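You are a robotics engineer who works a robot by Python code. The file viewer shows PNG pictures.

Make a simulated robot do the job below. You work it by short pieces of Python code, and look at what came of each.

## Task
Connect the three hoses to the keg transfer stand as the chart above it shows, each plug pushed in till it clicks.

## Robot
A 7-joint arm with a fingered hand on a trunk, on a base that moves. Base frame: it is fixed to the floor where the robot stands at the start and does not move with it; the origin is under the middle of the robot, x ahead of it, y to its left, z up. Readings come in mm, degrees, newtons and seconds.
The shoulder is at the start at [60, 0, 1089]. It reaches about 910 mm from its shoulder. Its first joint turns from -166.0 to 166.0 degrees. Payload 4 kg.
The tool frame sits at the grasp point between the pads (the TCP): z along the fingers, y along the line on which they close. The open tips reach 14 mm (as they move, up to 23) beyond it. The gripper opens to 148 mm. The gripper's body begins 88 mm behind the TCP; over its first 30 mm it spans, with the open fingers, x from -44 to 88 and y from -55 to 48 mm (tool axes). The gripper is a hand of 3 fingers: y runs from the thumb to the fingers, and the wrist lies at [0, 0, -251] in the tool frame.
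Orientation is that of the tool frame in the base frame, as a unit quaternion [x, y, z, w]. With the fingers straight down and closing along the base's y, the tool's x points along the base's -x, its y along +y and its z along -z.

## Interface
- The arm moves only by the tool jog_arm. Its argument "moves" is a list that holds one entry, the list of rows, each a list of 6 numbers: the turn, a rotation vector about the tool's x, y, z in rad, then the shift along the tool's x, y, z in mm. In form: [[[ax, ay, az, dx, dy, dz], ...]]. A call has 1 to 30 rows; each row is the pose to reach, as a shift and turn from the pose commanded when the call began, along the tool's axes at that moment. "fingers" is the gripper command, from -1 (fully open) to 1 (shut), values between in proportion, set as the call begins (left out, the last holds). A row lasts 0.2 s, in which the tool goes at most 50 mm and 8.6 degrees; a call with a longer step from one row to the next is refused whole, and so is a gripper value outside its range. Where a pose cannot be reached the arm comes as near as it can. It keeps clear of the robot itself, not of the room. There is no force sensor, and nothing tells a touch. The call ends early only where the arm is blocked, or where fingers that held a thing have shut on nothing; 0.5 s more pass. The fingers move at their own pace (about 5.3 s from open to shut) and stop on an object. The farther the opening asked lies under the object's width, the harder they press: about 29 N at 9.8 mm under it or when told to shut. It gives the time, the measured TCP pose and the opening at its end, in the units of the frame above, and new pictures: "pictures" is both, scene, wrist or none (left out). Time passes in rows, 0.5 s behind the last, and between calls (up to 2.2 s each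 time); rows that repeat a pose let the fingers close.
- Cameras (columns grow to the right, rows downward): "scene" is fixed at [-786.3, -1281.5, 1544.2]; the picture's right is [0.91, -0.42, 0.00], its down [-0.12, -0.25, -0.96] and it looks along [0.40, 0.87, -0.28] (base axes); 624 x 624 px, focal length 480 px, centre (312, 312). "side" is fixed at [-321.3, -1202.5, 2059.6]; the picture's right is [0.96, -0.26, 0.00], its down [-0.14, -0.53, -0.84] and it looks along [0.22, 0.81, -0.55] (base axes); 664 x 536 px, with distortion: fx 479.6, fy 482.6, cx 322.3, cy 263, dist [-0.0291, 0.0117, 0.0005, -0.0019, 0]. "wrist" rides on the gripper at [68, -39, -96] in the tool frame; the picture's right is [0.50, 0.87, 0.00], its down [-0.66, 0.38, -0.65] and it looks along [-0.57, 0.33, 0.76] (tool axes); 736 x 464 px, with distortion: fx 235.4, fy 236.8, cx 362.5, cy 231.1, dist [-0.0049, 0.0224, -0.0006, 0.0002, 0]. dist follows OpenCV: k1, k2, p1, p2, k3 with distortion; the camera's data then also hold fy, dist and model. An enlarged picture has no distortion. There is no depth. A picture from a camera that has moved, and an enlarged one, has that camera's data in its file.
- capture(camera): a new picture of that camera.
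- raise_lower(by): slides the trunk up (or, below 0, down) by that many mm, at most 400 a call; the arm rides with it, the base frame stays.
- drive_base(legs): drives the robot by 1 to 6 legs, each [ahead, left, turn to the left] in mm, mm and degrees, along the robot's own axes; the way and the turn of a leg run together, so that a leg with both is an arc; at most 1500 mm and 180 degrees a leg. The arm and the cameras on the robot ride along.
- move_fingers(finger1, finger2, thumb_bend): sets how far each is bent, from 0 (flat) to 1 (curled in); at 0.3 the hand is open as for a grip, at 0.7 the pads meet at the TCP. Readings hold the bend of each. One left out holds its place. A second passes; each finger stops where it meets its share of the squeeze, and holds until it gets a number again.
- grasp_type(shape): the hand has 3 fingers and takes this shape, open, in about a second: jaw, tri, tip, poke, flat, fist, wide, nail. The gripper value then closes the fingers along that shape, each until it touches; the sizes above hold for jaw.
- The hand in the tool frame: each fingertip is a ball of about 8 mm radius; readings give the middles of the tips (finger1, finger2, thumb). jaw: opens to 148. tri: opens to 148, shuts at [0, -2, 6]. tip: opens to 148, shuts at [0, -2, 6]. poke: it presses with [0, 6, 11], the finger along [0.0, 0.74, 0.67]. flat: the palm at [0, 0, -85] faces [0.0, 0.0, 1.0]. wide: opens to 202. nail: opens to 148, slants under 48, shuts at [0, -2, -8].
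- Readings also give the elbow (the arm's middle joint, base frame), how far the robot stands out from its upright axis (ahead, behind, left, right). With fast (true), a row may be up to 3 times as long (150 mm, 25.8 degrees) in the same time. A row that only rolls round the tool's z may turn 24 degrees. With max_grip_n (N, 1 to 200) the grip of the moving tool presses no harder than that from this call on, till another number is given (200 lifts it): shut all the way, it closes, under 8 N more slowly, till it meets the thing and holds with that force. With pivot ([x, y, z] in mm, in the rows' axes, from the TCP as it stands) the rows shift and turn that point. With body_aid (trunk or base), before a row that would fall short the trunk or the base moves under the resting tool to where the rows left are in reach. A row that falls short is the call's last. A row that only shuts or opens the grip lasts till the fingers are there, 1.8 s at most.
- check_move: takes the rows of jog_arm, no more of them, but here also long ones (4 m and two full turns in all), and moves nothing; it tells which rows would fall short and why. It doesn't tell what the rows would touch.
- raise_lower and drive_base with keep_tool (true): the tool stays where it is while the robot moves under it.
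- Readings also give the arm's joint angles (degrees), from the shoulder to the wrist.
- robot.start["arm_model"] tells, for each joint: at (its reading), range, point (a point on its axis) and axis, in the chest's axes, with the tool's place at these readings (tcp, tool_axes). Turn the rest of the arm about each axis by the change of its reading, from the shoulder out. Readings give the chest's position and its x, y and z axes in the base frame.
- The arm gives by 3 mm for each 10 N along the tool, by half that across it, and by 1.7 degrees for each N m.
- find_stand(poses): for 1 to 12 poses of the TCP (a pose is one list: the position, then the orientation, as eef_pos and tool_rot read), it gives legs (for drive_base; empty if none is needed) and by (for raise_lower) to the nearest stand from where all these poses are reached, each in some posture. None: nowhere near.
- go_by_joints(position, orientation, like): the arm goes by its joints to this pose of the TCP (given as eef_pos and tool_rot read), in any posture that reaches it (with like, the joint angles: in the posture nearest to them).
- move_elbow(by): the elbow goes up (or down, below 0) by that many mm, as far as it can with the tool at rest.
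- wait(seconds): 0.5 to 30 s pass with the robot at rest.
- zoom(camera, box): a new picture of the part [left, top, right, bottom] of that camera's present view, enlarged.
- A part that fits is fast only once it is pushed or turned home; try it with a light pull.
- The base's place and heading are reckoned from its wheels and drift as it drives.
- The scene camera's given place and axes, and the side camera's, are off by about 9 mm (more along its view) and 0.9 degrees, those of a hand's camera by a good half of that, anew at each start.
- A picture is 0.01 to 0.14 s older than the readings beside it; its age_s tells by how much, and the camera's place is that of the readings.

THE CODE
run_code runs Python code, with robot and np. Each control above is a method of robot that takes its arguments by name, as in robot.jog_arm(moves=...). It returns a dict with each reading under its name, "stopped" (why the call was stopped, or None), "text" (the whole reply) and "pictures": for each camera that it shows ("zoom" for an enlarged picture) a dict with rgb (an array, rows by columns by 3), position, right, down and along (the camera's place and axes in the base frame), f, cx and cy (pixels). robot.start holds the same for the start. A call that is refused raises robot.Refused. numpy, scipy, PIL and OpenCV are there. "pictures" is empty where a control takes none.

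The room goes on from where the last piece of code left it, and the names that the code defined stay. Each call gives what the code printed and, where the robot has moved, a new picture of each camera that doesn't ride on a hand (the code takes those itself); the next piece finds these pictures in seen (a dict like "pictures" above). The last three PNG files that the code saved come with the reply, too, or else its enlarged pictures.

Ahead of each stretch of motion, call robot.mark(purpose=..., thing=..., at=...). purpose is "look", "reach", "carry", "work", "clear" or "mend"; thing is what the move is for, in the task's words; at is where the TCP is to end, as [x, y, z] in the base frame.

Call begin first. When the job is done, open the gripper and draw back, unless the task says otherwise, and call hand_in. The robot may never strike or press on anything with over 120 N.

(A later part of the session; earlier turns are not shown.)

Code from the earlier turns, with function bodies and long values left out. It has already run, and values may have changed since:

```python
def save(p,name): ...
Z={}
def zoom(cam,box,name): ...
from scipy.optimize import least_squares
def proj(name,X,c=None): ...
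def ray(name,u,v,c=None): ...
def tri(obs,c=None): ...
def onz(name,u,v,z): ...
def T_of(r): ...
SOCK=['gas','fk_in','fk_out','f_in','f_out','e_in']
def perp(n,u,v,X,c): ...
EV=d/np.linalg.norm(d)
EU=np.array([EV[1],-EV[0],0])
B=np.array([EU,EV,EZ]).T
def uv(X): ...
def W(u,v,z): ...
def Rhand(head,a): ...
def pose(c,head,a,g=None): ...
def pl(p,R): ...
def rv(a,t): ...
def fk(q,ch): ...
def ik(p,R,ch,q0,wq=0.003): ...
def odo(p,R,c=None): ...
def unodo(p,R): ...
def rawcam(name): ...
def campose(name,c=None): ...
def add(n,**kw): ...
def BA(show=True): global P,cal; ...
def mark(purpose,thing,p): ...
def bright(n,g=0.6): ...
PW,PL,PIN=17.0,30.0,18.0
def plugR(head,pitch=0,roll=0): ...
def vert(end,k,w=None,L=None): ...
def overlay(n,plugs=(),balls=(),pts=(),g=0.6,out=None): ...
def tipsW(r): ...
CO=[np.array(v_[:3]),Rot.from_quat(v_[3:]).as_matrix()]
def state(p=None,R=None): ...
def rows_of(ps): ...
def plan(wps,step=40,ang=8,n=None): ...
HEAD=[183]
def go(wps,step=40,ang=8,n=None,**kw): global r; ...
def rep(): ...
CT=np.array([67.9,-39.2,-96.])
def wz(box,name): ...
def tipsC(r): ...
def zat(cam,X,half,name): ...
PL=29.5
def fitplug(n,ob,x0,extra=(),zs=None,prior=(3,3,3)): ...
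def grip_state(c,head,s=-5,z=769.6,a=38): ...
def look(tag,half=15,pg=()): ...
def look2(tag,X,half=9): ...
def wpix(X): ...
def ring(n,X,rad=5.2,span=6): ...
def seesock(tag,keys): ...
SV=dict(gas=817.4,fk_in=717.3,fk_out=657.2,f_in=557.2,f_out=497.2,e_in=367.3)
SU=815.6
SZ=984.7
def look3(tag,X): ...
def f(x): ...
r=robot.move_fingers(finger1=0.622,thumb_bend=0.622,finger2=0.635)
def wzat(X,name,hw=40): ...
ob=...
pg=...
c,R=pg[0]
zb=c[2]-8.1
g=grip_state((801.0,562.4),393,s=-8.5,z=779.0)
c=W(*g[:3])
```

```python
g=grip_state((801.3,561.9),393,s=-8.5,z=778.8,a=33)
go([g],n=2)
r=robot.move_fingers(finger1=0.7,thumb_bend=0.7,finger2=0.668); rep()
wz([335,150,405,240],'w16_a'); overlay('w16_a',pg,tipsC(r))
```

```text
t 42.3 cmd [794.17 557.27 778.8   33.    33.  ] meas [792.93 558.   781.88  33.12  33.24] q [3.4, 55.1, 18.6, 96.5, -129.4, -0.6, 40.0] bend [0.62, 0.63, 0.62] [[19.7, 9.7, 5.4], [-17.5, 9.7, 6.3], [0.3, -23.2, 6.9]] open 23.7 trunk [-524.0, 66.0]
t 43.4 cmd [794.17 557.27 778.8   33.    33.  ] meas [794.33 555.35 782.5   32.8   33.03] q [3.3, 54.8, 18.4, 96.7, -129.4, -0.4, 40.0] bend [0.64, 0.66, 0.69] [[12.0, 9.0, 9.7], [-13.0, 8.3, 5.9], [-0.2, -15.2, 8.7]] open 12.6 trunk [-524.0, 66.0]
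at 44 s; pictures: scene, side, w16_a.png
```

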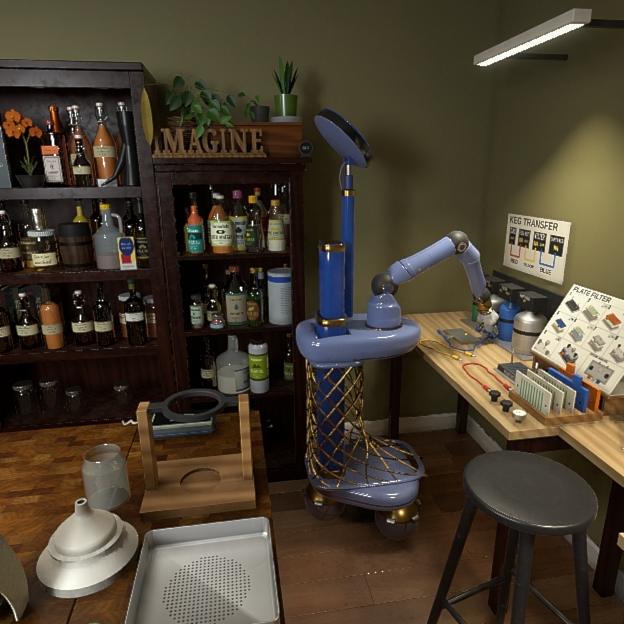

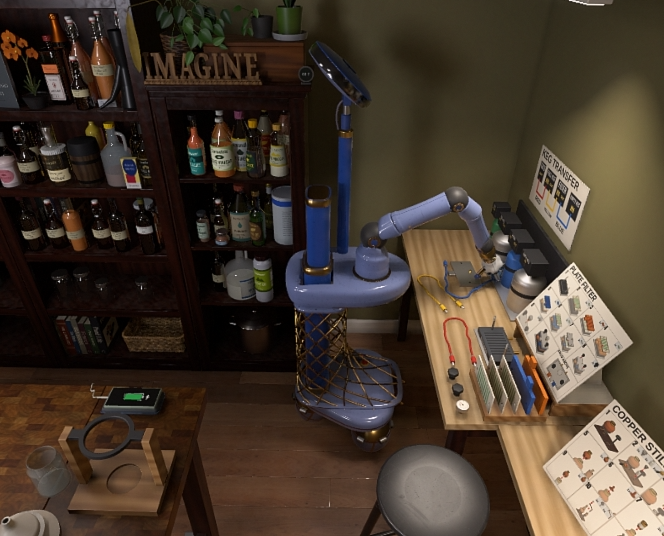

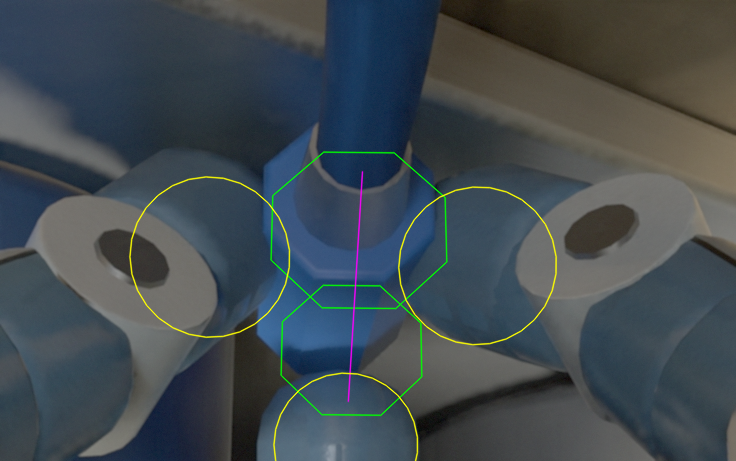

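```python
mark('carry','blue hose plug to EMPTY KEG IN',pose((750,367,988),366,36)[0])
go([[784,551,798,393,33],[730,505,880,385,33],[690,430,1000,372,35]])
zoom('side',[400,205,530,310],'d17_b'); bright('d17_b'); zoom('scene',[410,270,520,380],'s17_b'); bright('s17_b'); wz([335,150,405,240],'w17_a'); overlay('w17_a')
for zt in (1155,1089,1000):
    ch=(W(146,403,zt),B)
    for k in ('e_in','f_out','f_in','fk_out','gas'):
        print(zt,k,[ik(*pose((u,SV[k],988),6,a),ch,np.array([0,30,0,90,0,20,-50]))[0][[2,3,4,5]].round(0).tolist() for u,a in ((775,35),(795,50))])
```

```text
t 45.5 cmd [ 690.  430. 1000.   12.   35.] meas [690.42 430.28 998.95  11.97  34.98] q [-15.1, 10.0, -16.2, 124.9, -137.9, -14.6, 69.9] bend [0.64, 0.66, 0.7] [[12.6, 9.4, 9.6], [-13.0, 8.3, 5.9], [-0.5, -16.3, 12.8]] open 12.6 trunk [-524.0, 66.0]
1155 e_in [[17.0, 111.0, -5.0, 6.0], [7.0, 118.0, -24.0, -20.0]]
1155 f_out [[-5.0, 110.0, -5.0, 5.0], [-4.0, 117.0, 6.0, -19.0]]
1155 f_in [[-13.0, 106.0, -7.0, 8.0], [-11.0, 114.0, 19.0, -17.0]]
1155 fk_out [[-18.0, 96.0, -13.0, 15.0], [-31.0, 104.0, 29.0, -8.0]]
1155 gas [[-12.0, 68.0, -21.0, 34.0], [-39.0, 77.0, -13.0, 14.0]]
1089 e_in [[13.0, 108.0, 8.0, 15.0], [18.0, 117.0, -30.0, -10.0]]
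1089 f_out [[-1.0, 107.0, -8.0, 15.0], [-8.0, 116.0, 6.0, -9.0]]
1089 f_in [[-6.0, 103.0, -14.0, 17.0], [-22.0, 113.0, 17.0, -7.0]]
1089 fk_out [[-9.0, 94.0, -21.0, 24.0], [4.0, 103.0, -95.0, 20.0]]
1089 gas [[-8.0, 64.0, -22.0, 42.0], [-28.0, 76.0, -31.0, 23.0]]
1000 e_in [[5.0, 100.0, 12.0, 30.0], [36.0, 111.0, 10.0, 6.0]]
1000 f_out [[1.0, 99.0, -6.0, 29.0], [-10.0, 110.0, -11.0, 5.0]]
1000 f_in [[-0.0, 96.0, -13.0, 31.0], [-24.0, 107.0, -21.0, 7.0]]
1000 fk_out [[-2.0, 86.0, -20.0, 37.0], [-21.0, 98.0, -39.0, 16.0]]
1000 gas [[-5.0, 54.0, -20.0, 54.0], [-14.0, 70.0, -37.0, 35.0]]
at 46 s; pictures: scene, side, d17_b.png, s17_b.png, w17_a.png
```

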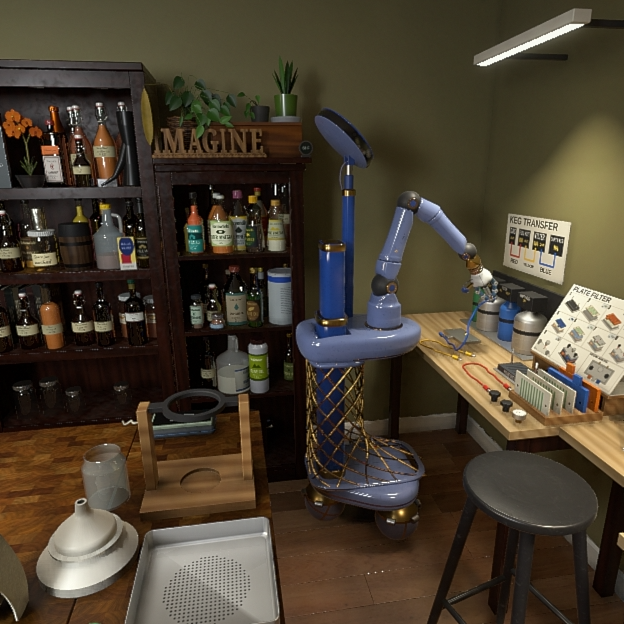

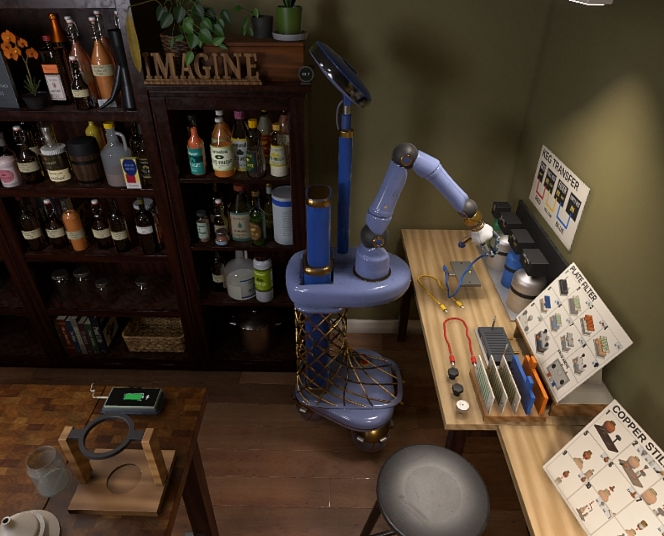

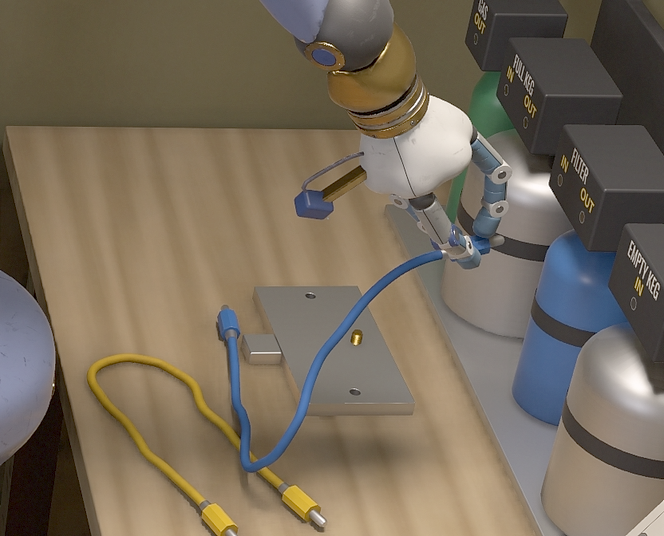

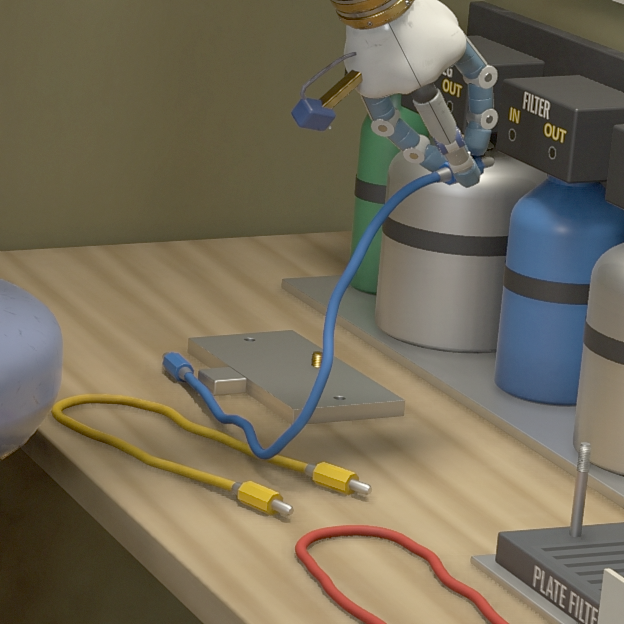

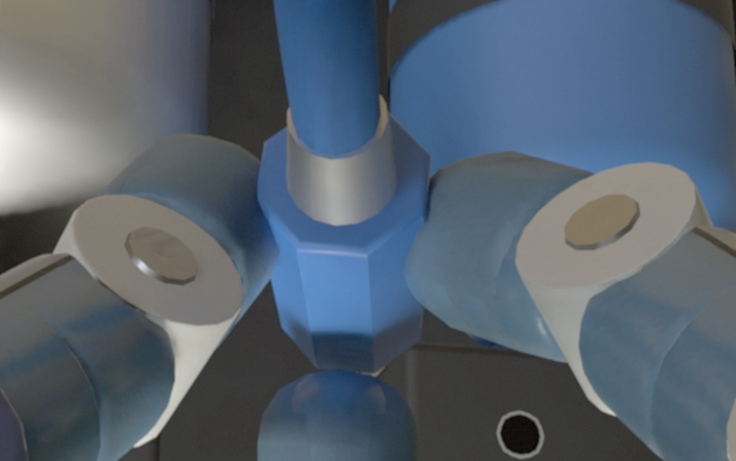

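```python
mark('carry','blue hose plug to FILTER OUT',pose((765,497,989),360,33)[0])
go([[635,480,1015,372,30],[615,535,1010,368,26]],step=30)
zoom('side',[400,205,530,310],'d18_b'); bright('d18_b')
```

```text
t 47.5 cmd [ 615.  535. 1010.    8.   26.] meas [ 615.63  535.93 1010.61    7.93   26.18] q [-94.6, 15.8, -80.6, 126.1, -155.0, -27.1, 109.9] bend [0.64, 0.66, 0.7] [[12.6, 9.4, 9.6], [-13.0, 8.3, 5.9], [-0.5, -16.3, 12.8]] open 12.6 trunk [-524.0, 66.0]
at 48 s; pictures: scene, side, d18_b.png
```

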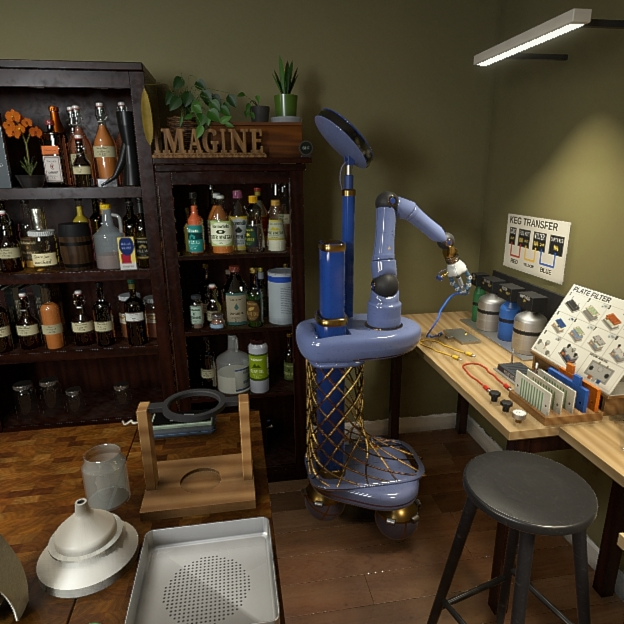

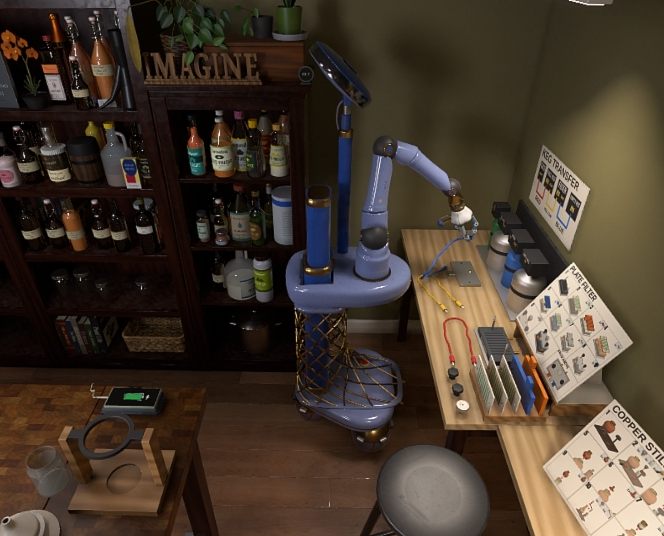

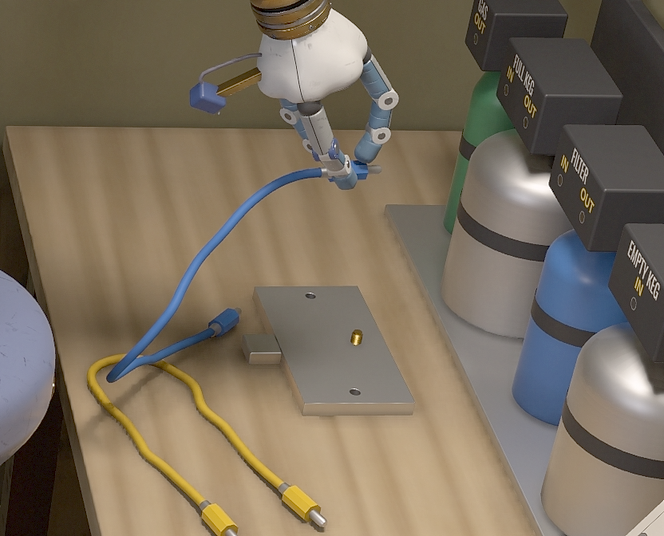

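```python
def chest(): return (np.array(r['chest position']),np.array(r['chest axes']).T)
def jplan(st,seed):
    p,R=unodo(*pose(st[:3],st[3],st[4])); ch=chest(); q,e=ik(p,R,ch,np.array(seed,float)); q0=np.array(r['joint angles']); print('q',q.round(0),e)
    for t in np.linspace(0,1,9):
        a,b,pts=fk(q0+(q-q0)*t,ch); print(state(*odo(a,b)).round(0),'elbow',uv(pts[3]).round(0))
    return q
def jgo(st,q):
    global r
    p,R=unodo(*pose(st[:3],st[3],st[4])); v=pl(p,R)
    r=robot.go_by_joints(position=v[:3],orientation=v[3:],like=[float(x) for x in q]); CO[:]=[p,R]; HEAD[0]=st[3]
    if r['stopped']: print('STOPPED',r['text']); CO[:]=T_of(r)
    rep()
st=[560,670,1170,345,28]; q=jplan(st,[-40,10,0,90,-35,55,10])
```

```text
q [-48.   5.   3.  95. -27.  70.  13.] 4.4514371981133444e-05
[ 613.  536. 1009.    8.   26.] elbow [ 233.  494. 1411.]
[ 669.  601. 1049.   12.   41.] elbow [ 242.  489. 1412.]
[ 711.  641. 1100.   12.   54.] elbow [ 248.  484. 1413.]
[ 737.  656. 1149.    8.   63.] elbow [ 252.  477. 1414.]
[ 745.  653. 1182.    1.   67.] elbow [ 255.  470. 1415.]
[ 732.  643. 1195.   -8.   64.] elbow [ 256.  463. 1417.]
[ 697.  639. 1190.  -15.   56.] elbow [ 254.  456. 1418.]
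[ 640.  648. 1178.  -18.   43.] elbow [ 251.  449. 1420.]
[ 560.  670. 1170.  -15.   28.] elbow [ 246.  443. 1421.]
at 48 s; pictures: none, as the robot has not moved
```

```python
for st in ([570,670,1160,380,35],[570,670,1160,365,40]):
    ps,sts=plan([[605,570,1110,st[3],st[4]],st],step=30); print(robot.check_move(moves=[rows_of(ps)])['text'])
    print(ik(*unodo(*ps[-1]),chest(),np.array(r['joint angles'])))
```

```text
every row is in reach
fingertips at the last pose, as now bent (base frame): [[739.0, 490.0, 1158.0], [755.0, 477.0, 1174.0], [741.0, 462.0, 1155.0]]
(array([-133.33,   28.31, -112.62,  111.36, -148.72,  -46.6 ,  111.4 ]), np.float64(0.001092662113350946))
every row is in reach
fingertips at the last pose, as now bent (base frame): [[742.0, 489.0, 1158.0], [753.0, 472.0, 1176.0], [737.0, 461.0, 1155.0]]
(array([-134.3 ,   33.53, -109.94,  112.03, -158.59,  -43.03,  135.87]), np.float64(0.000849612309600255))
at 48 s; pictures: scene, side
```

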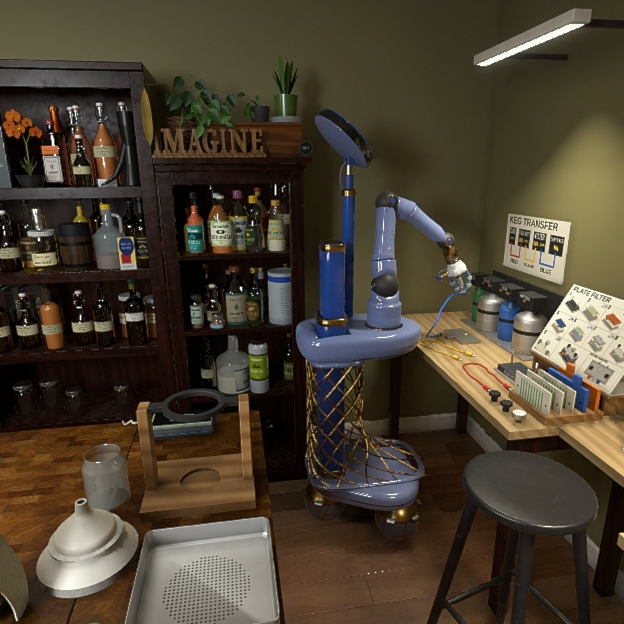

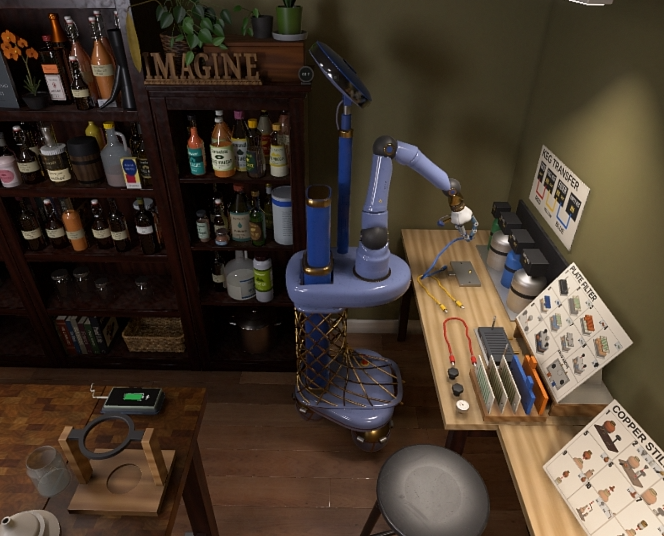

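```python
st=[575,675,1160,348,42]; q=jplan(st,[-55,8,-15,100,-45,55,20])
mark('mend','blue hose, free end clear of the steel plate',pose(st[:3],st[3],st[4])[0])
jgo(st,q)
zoom('side',[390,165,540,305],'d19_b'); bright('d19_b'); zoom('scene',[395,225,525,355],'s19_b'); bright('s19_b'); wz([335,150,405,240],'w19_a'); overlay('w19_a')
```

```text
q [-60.   3.  -4. 105. -44.  62.  26.] 4.894434404322371e-05
[ 613.  536. 1009.    8.   26.] elbow [ 233.  494. 1411.]
[ 656.  600. 1039.   13.   39.] elbow [ 239.  489. 1412.]
[ 688.  646. 1080.   14.   50.] elbow [ 244.  483. 1413.]
[ 708.  673. 1121.   12.   59.] elbow [ 246.  476. 1415.]
[ 715.  682. 1154.    8.   64.] elbow [ 247.  469. 1416.]
[ 707.  680. 1173.    1.   65.] elbow [ 247.  462. 1418.]
[ 681.  674. 1177.   -6.   61.] elbow [ 244.  455. 1420.]
[ 638.  672. 1170.  -11.   53.] elbow [ 240.  448. 1421.]
[ 575.  675. 1160.  -12.   42.] elbow [ 235.  441. 1423.]
Traceback (most recent call last):
  File "code47", line 4, in <module>
    jgo(st,q)
    ~~~^^^^^^
  File "code45", line 11, in jgo
    r=robot.go_by_joints(position=v[:3],orientation=v[3:],like=[float(x) for x in q]); CO[:]=[p,R]; HEAD[0]=st[3]
Refused: it found no way there; nothing moved
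at 48 s; pictures: scene, side
```

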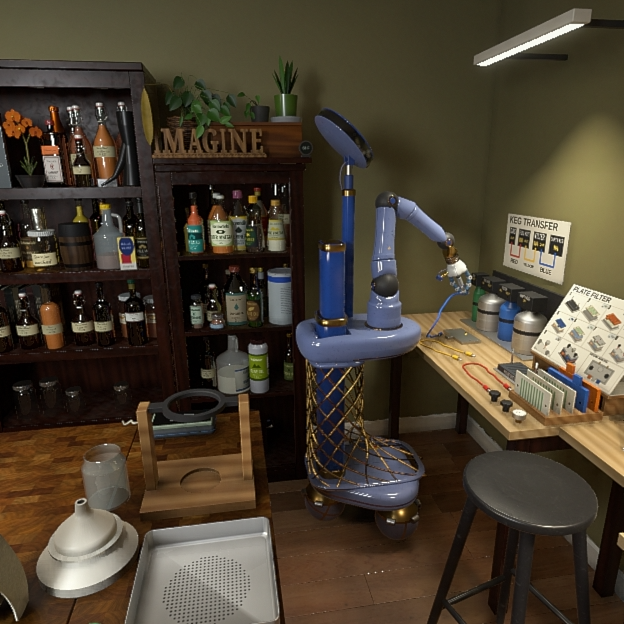

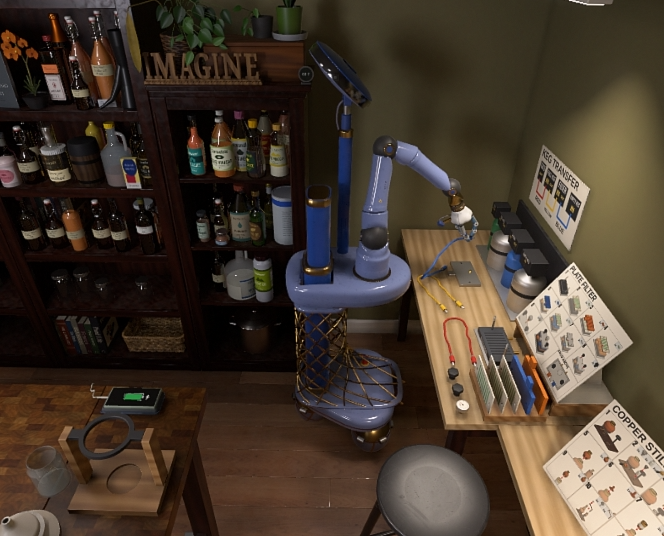

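```python
st=[570,690,1160,412,36]
ps,sts=plan([[603,585,1100,390,32],st],step=30); q=np.array(r['joint angles'])
for p,R in ps[1::2]:
    q,e=ik(*unodo(p,R),chest(),q); print(q.round(0),round(e,1),uv(fk(q,chest())[2][3]).round(0))
print(robot.check_move(moves=[rows_of(ps)])['text'])
```

```text
[-111.   12.  -96.  125. -158.  -30.  105.] 0.0 [ 215.  468. 1419.]
[-120.   21. -111.  121. -136.  -42.   77.] 0.0 [ 181.  506. 1408.]
[-121.   26. -113.  116. -127.  -53.   65.] 0.0 [ 167.  527. 1398.]
[-122.   26. -111.  112. -125.  -57.   62.] 0.0 [ 162.  527. 1398.]
every row is in reach
fingertips at the last pose, as now bent (base frame): [[736.0, 509.0, 1158.0], [757.0, 507.0, 1174.0], [753.0, 487.0, 1155.0]]
at 48 s; pictures: scene, side
```

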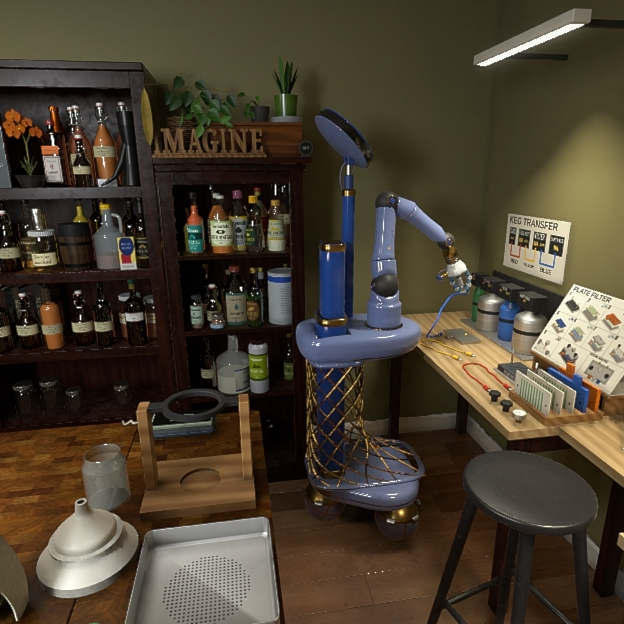

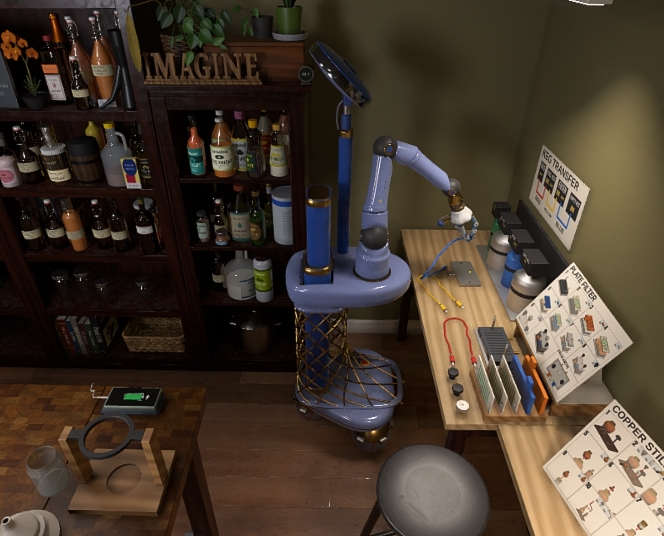

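```python
mark('mend','blue hose, free end clear of the steel plate',pose(st[:3],st[3],st[4])[0])
go([[603,585,1100,392,32],st],step=30)
zoom('side',[390,165,540,305],'d19_b'); bright('d19_b'); zoom('scene',[395,225,525,355],'s19_b'); bright('s19_b'); wz([335,150,405,240],'w19_a'); overlay('w19_a')
```

```text
t 50.3 cmd [ 570.  690. 1160.   52.   36.] meas [ 569.38  690.54 1159.28   52.11   35.85] q [-133.7, 15.9, -112.9, 110.9, -137.7, -48.9, 70.9] bend [0.64, 0.66, 0.7] [[12.6, 9.4, 9.6], [-13.0, 8.3, 5.9], [-0.5, -16.3, 12.8]] open 12.6 trunk [-524.0, 66.0]
at 50 s; pictures: scene, side, d19_b.png, s19_b.png, w19_a.png
```

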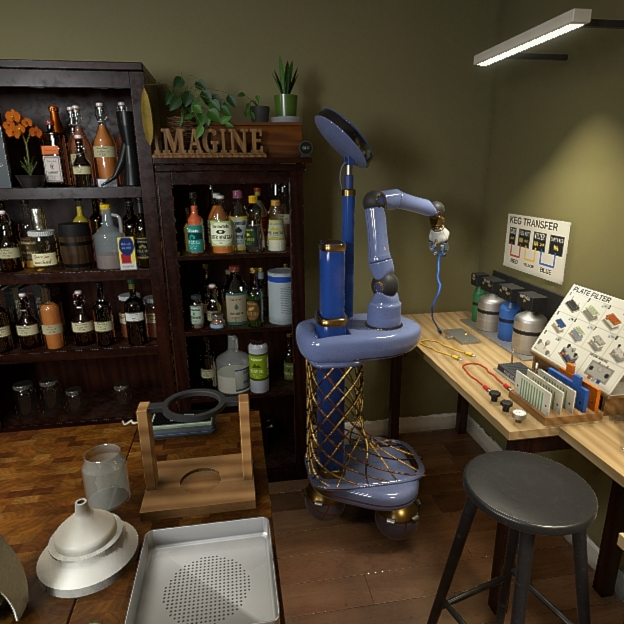

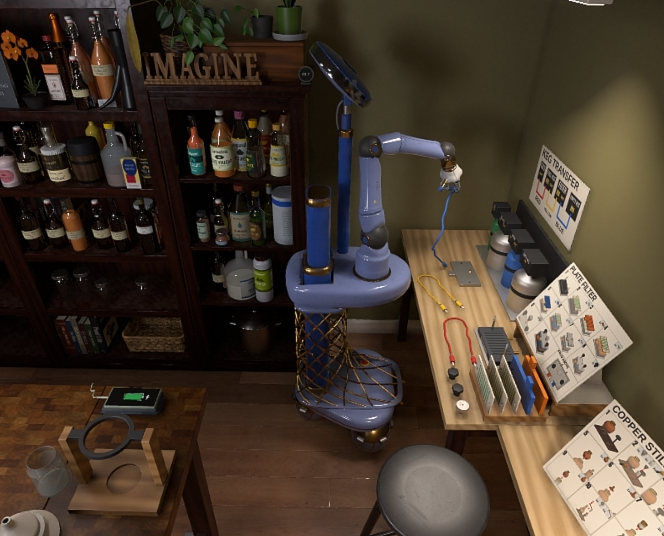

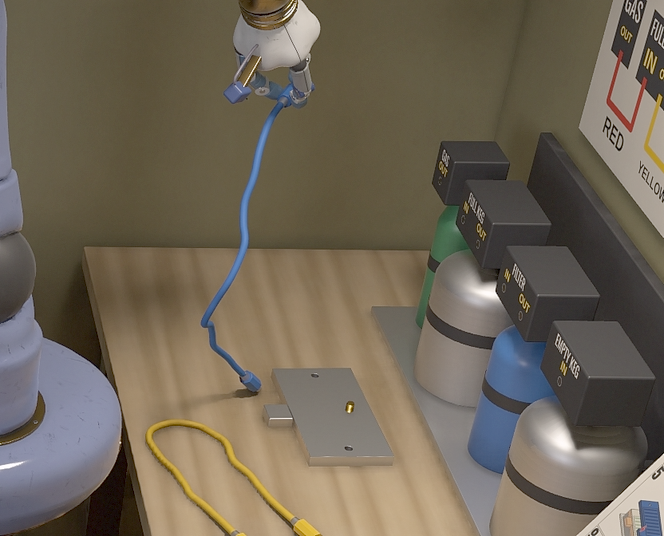

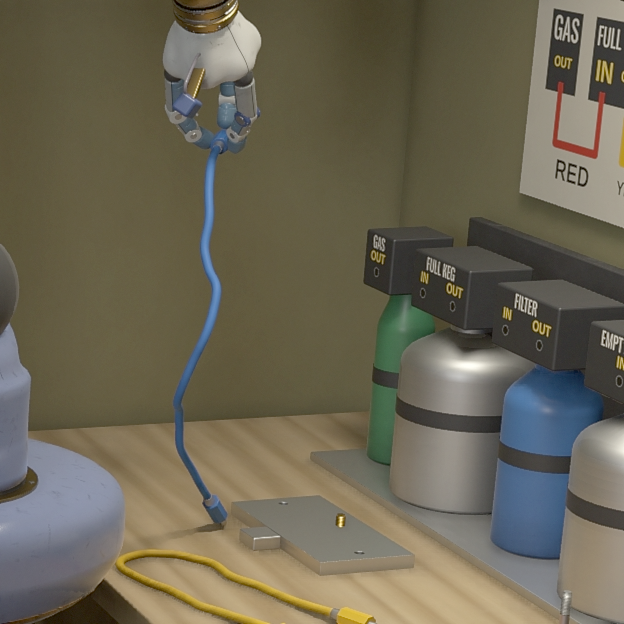

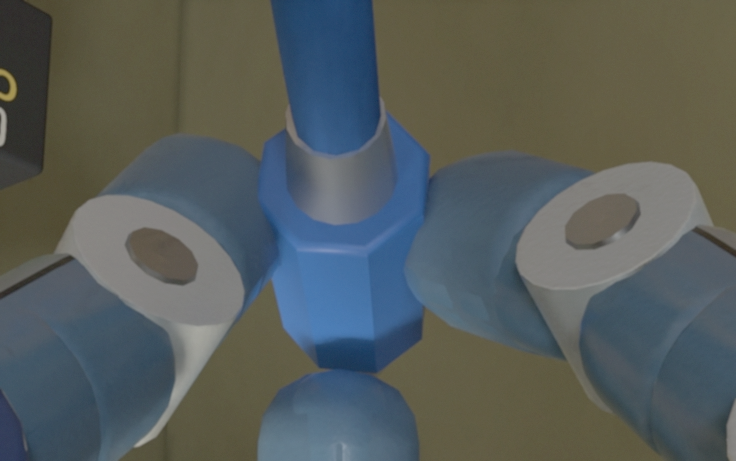

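```python
print(uv(onz('d19_b',260,394,763)))
st=[520,765,1200,420,36]; mark('mend','blue hose, free end clear of the steel plate',pose(st[:3],st[3],st[4])[0])
go([[553,715,1205,415,36],st],step=20)
zoom('side',[390,165,540,305],'d20_b'); bright('d20_b'); zoom('scene',[395,225,525,355],'s20_b'); bright('s20_b')
```

```text
[592.66 661.88 763.  ]
t 52.2 cmd [ 520.  765. 1200.   60.   36.] meas [ 520.15  765.58 1198.97   60.08   35.97] q [-136.3, 18.5, -107.7, 102.1, -138.7, -55.4, 77.0] bend [0.64, 0.66, 0.7] [[12.6, 9.4, 9.6], [-13.0, 8.3, 5.9], [-0.5, -16.3, 12.8]] open 12.6 trunk [-524.0, 66.0]
at 52 s; pictures: scene, side, d20_b.png, s20_b.png
```

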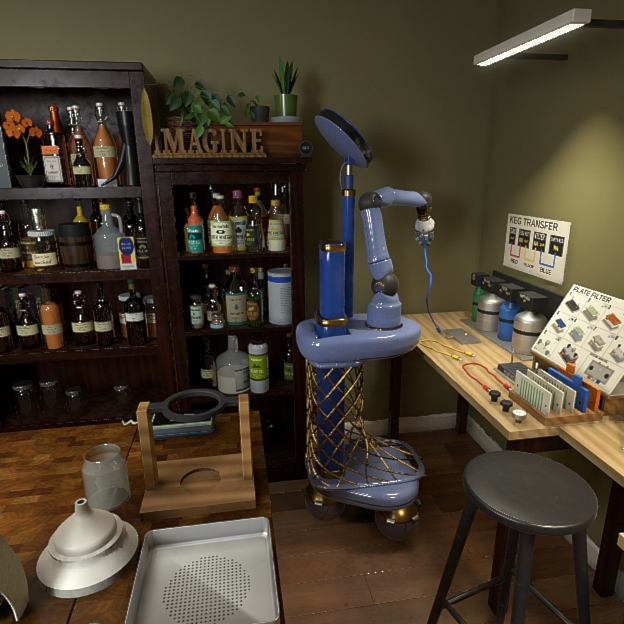

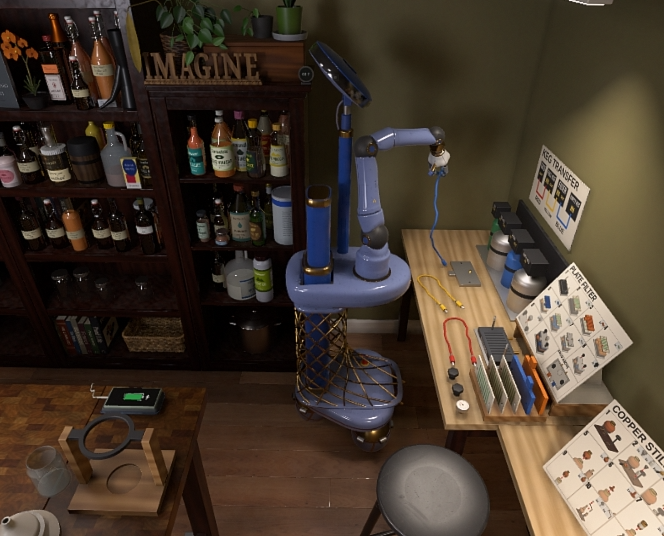

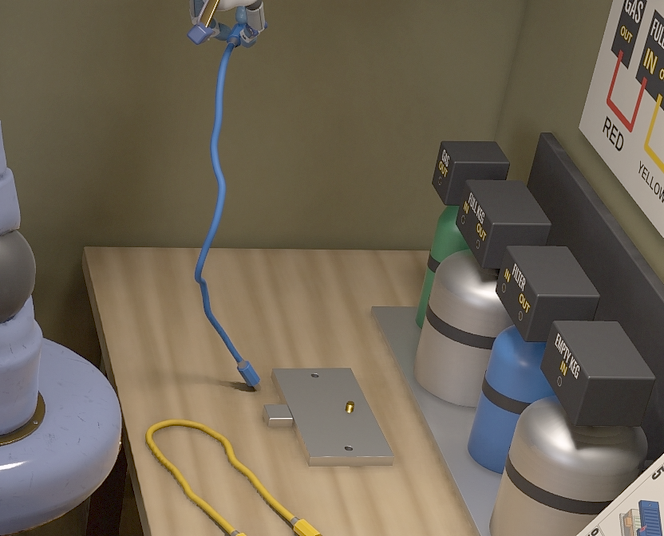

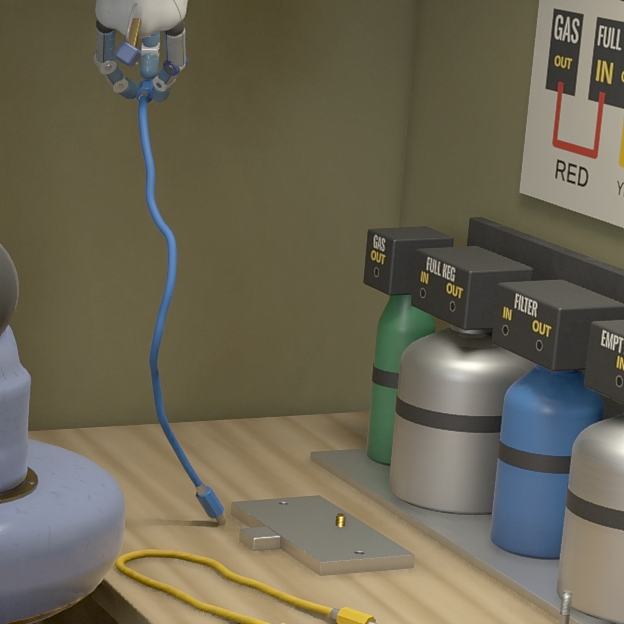

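```python
st=[520,795,1262,420,36]; mark('mend','blue hose, free end clear of the steel plate',pose(st[:3],st[3],st[4])[0])
go([st],step=15)
zoom('side',[390,165,540,305],'d21_b'); bright('d21_b'); zoom('scene',[395,225,525,355],'s21_b'); bright('s21_b')
```

```text
t 53.5 cmd [ 520.  795. 1262.   60.   36.] meas [ 520.71  793.83 1262.48   60.05   35.9 ] q [-124.2, 19.2, -96.9, 86.4, -141.4, -65.3, 85.4] bend [0.64, 0.66, 0.7] [[12.6, 9.4, 9.6], [-13.0, 8.3, 5.9], [-0.5, -16.3, 12.8]] open 12.6 trunk [-524.0, 66.0]
at 54 s; pictures: scene, side, d21_b.png, s21_b.png
```

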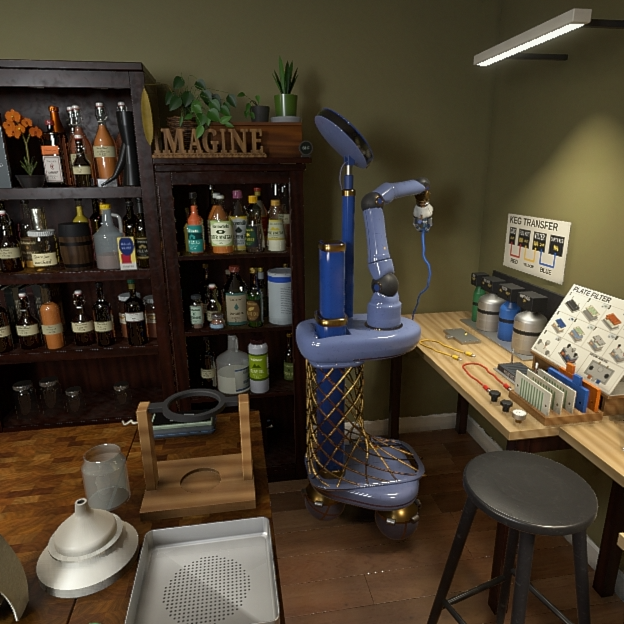

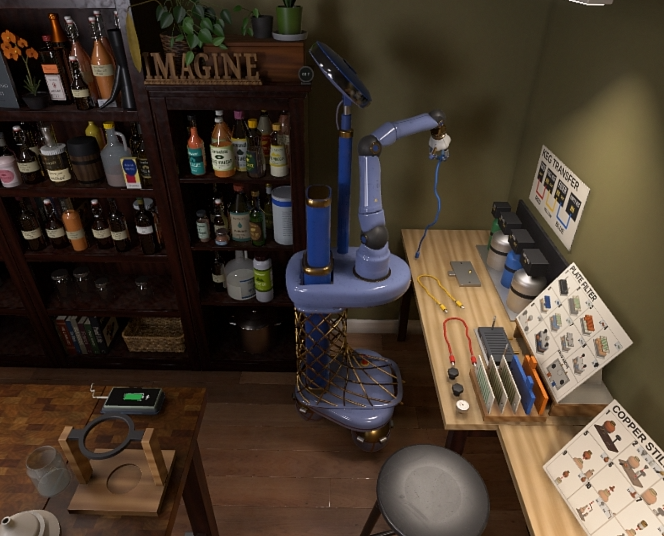

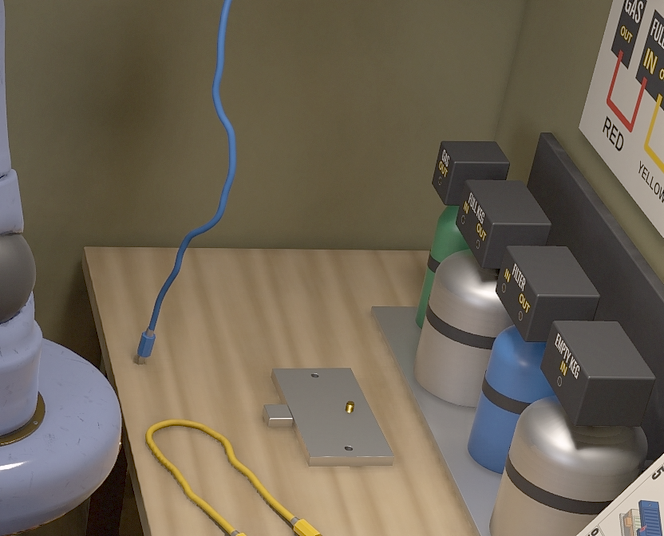

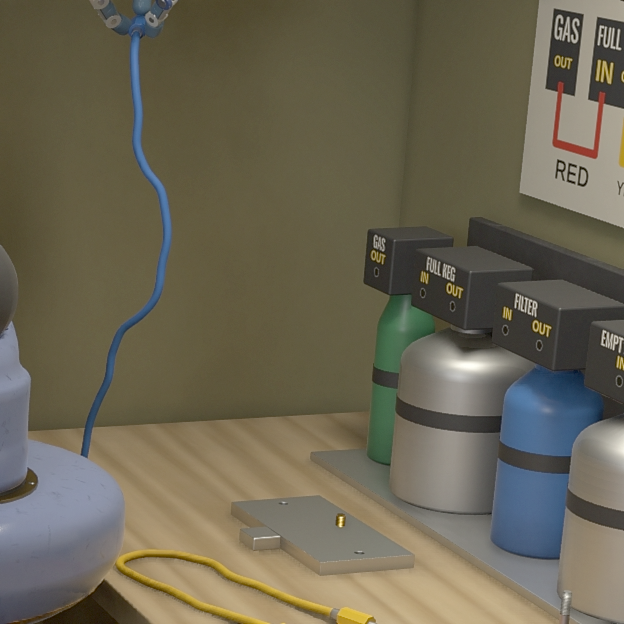

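```python
print(uv(onz('d21_b',140,364,763)))
st=[762,497,989.5,359,34]; mark('carry','blue hose plug to FILTER OUT',pose(st[:3],st[3],st[4])[0])
go([[560,735,1190,408,36],[675,575,1060,380,35],st],step=32)
X=W(795,497,987); zoom('side',[400,205,530,310],'d22_b'); bright('d22_b'); look3(22,X)
```

```text
[451.79 726.71 763.  ]
t 57.7 cmd [762.  497.  989.5  -1.   34. ] meas [760.44 496.05 988.4   -1.04  34.24] q [-61.5, 38.4, -64.3, 108.0, -118.2, -29.0, 85.1] bend [0.64, 0.66, 0.7] [[12.6, 9.4, 9.6], [-13.0, 8.3, 5.9], [-0.5, -16.3, 12.8]] open 12.6 trunk [-524.0, 66.0]
at 58 s; pictures: scene, side, w22_d.png, d22_c.png, s22_c.png
```

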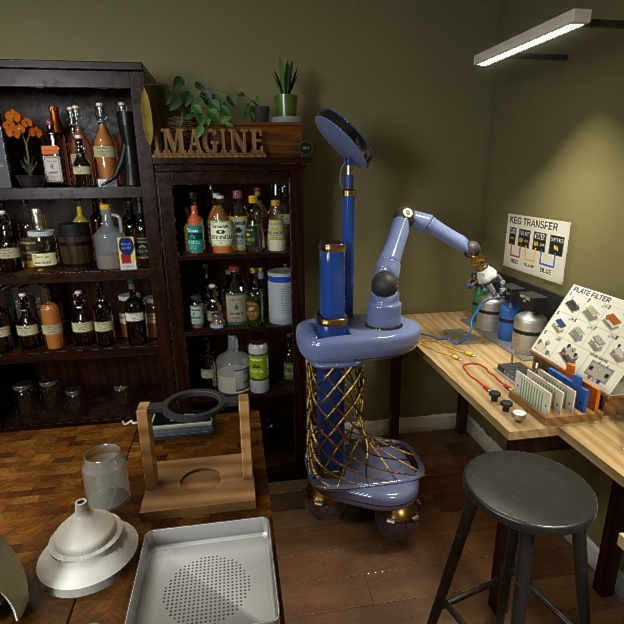

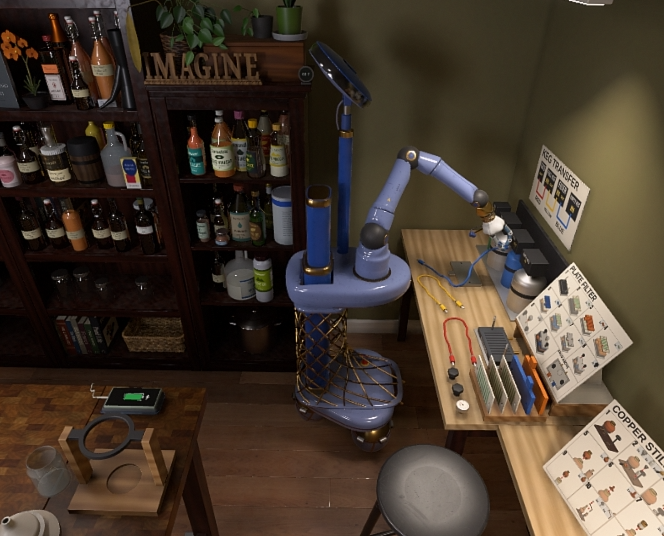

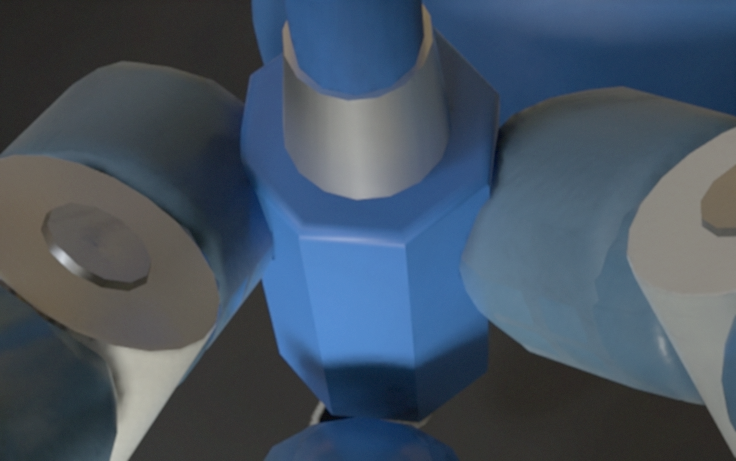

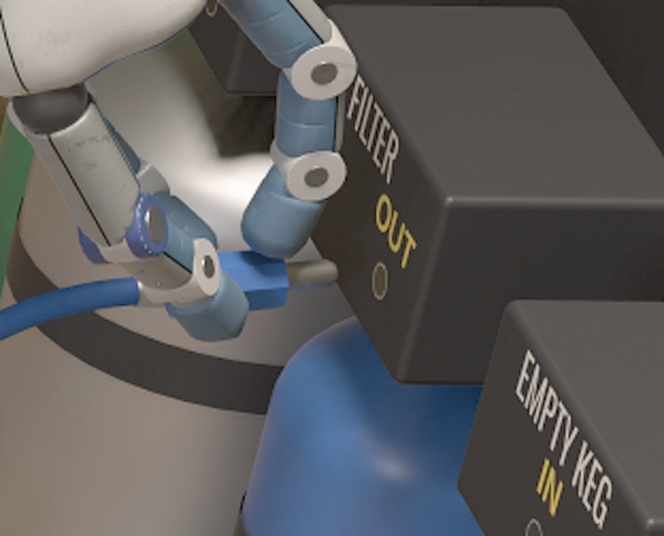

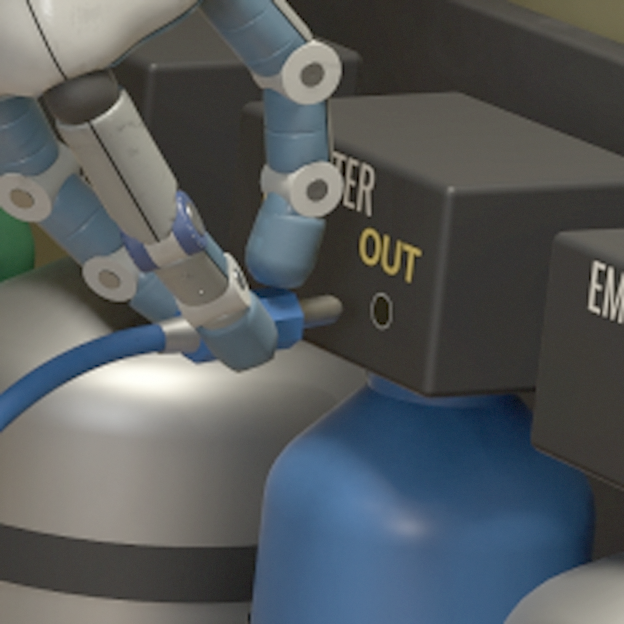

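```python
for k in SOCK: P[k]=W(SU,SV[k],SZ)
def register(tag,keys,pics):
    o=seesock(tag,keys); o={k:v for k,v in o.items() if ring(v[0],P[k])[1][0]>12}
    def f(x): return np.concatenate([(proj(n,P[k]-B@x)-[u,v])*np.linalg.norm(P[k]-campose(n)[0])/Z[n]['f']/0.5 for k,(n,u,v) in o.items()]+[x/1.2])
    s=least_squares(f,np.zeros(3)); print('hand offset',s.x,s.fun)
    for n in pics: Z[n]['position']=CO[0]+CO[1]@CT+B@s.x
    return s.x
off=register(22,['e_in','f_in','fk_out','fk_in'],['w22_d'])
ob=[(-1,2,300,233),(-1,1,405,240),(-1,3,240,160),(-1,0,492,182),(-1,4,248,76),(-1,-1,500,94),(1,2,330,415),(1,1,420,422),(1,3,279,352),(1,0,487,370)]
pg=[fitplug('w22_d',ob,[770,496,985,360,0,5],extra=[('d22_c',PL/2+PIN,338,272,1.),('s22_c',PL/2+PIN,339,307.5,1.)])]
for n in ['w22_d','d22_c','s22_c']: overlay(n,pg,pts=[P['f_out']])
print(ring('d22_c',P['f_out'])[0]-proj('d22_c',P['f_out']),ring('s22_c',P['f_out'])[0]-proj('s22_c',P['f_out']))
```

```text
e_in score,dv,dz [28.88  1.3   0.4 ]
f_in score,dv,dz [ 4.34  5.   -4.1 ]
fk_out score,dv,dz [32.37 -2.1   1.7 ]
fk_in score,dv,dz [27.94 -2.4   1.9 ]
hand offset [-1.77  0.03 -0.9 ] [-0.36  2.45  0.84 -0.73 -0.43 -1.51 -1.47  0.03 -0.75]
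plug [771.64 497.8  982.74 362.74   5.4    6.59] tip [804.21 499.36 985.82] rms 1.0
[0.37 1.05] [-0.3   0.94]
at 58 s; pictures: w22_d.png, d22_c.png, s22_c.png
```

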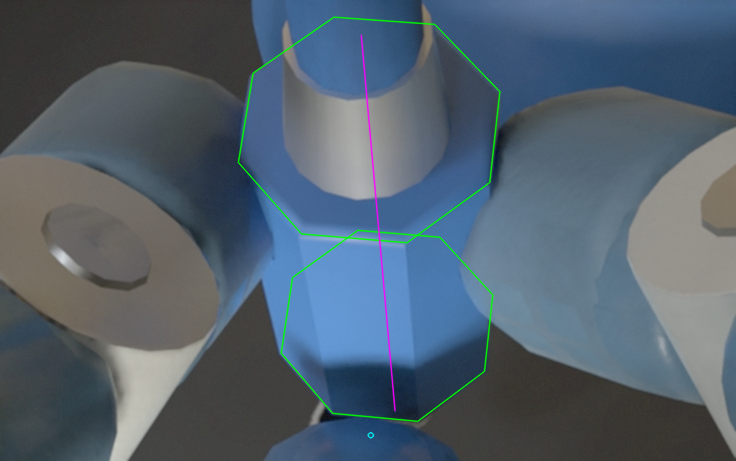

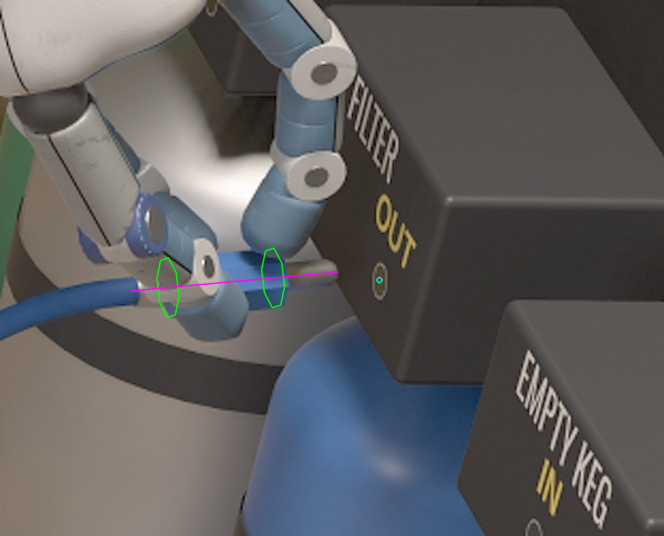

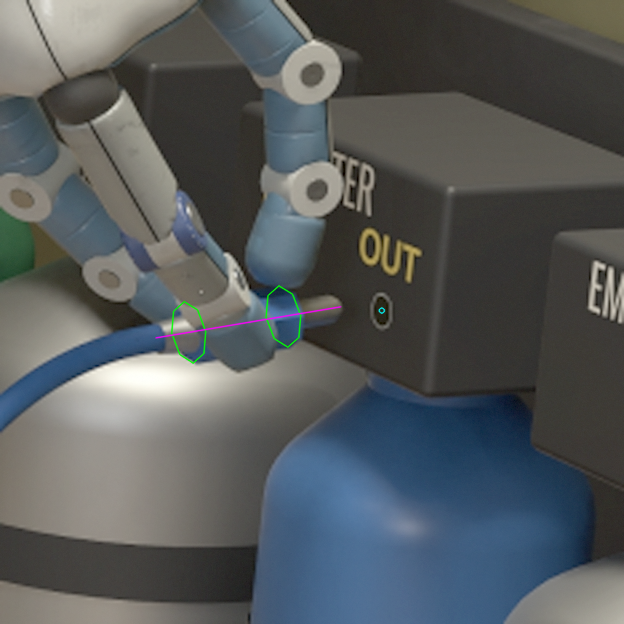

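```python
from scipy.optimize import brentq
TIP=PL/2+PIN; SZ=984.55
for k in SOCK: P[k]=W(SU,SV[k],SZ)
def inhand(pgl,off=(0,0,0)):
    global IH
    c,Rp=pgl; p,R=odo(*CO); p=p+B@np.array(off); t=np.array(r['fingertips']); m=(p+R@(t[0]+t[2])/2-c)@Rp; m[1]=0
    IH=dict(R=R.T@Rp,c=R.T@(c-p),piv=R.T@(c+Rp@m-p),m=m); print('pinch on plug',m,'phi',np.degrees(np.arcsin(IH['R'][2,0])))
def ins_state(key,D,a,rigid,dv=0,dz=0):
    h=brentq(lambda h:(Rhand(h,a)@IH['R'][:,0])@EV if rigid else (Rhand(h,a)@IH['R'][:,1])@EU,-40,40); R=Rhand(h,a); tip=P[key]+W(D,dv,dz)
    if rigid: p=tip-R@(IH['c']+IH['R'][:,0]*TIP)
    else: p=tip+EU*(IH['m'][0]-TIP)+IH['m'][2]*np.cross(EU,R@IH['R'][:,1])-R@IH['piv']
    s=state(p,R); s[3]+=360*round((HEAD[0]-s[3])/360); return s
inhand(pg[0],off)
OFF=np.r_[off,0,0]
wps=[ins_state('f_out',-4,32,True)-OFF,ins_state('f_out',5,32,True)-OFF]; print(wps, ins_state('f_out',18,50,False))
mark('work','blue hose plug into FILTER OUT',pose(*(lambda s:(s[:3],s[3],s[4]))(ins_state('f_out',18,50,False)))[0])
go(wps,step=3.5,ang=2)
X=W(800,497,987); look3(23,X)
```

```text
pinch on plug [-6.25  0.    3.3 ] phi 28.52535759935746
[array([769.45, 496.93, 989.76, 356.27,  32.  ]), array([778.45, 496.93, 989.76, 356.27,  32.  ])] [789.02 497.33 989.54 354.    50.  ]
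t 59.4 cmd [778.45 496.93 989.76  -3.73  32.  ] meas [777.8  497.17 990.27  -3.74  32.15] q [-59.7, 43.4, -66.1, 101.6, -120.6, -35.3, 92.4] bend [0.64, 0.66, 0.7] [[12.8, 7.8, 10.0], [-13.0, 8.3, 5.9], [-0.5, -16.3, 12.8]] open 12.6 trunk [-524.0, 66.0]
at 59 s; pictures: scene, side, w23_d.png, d23_c.png, s23_c.png
```

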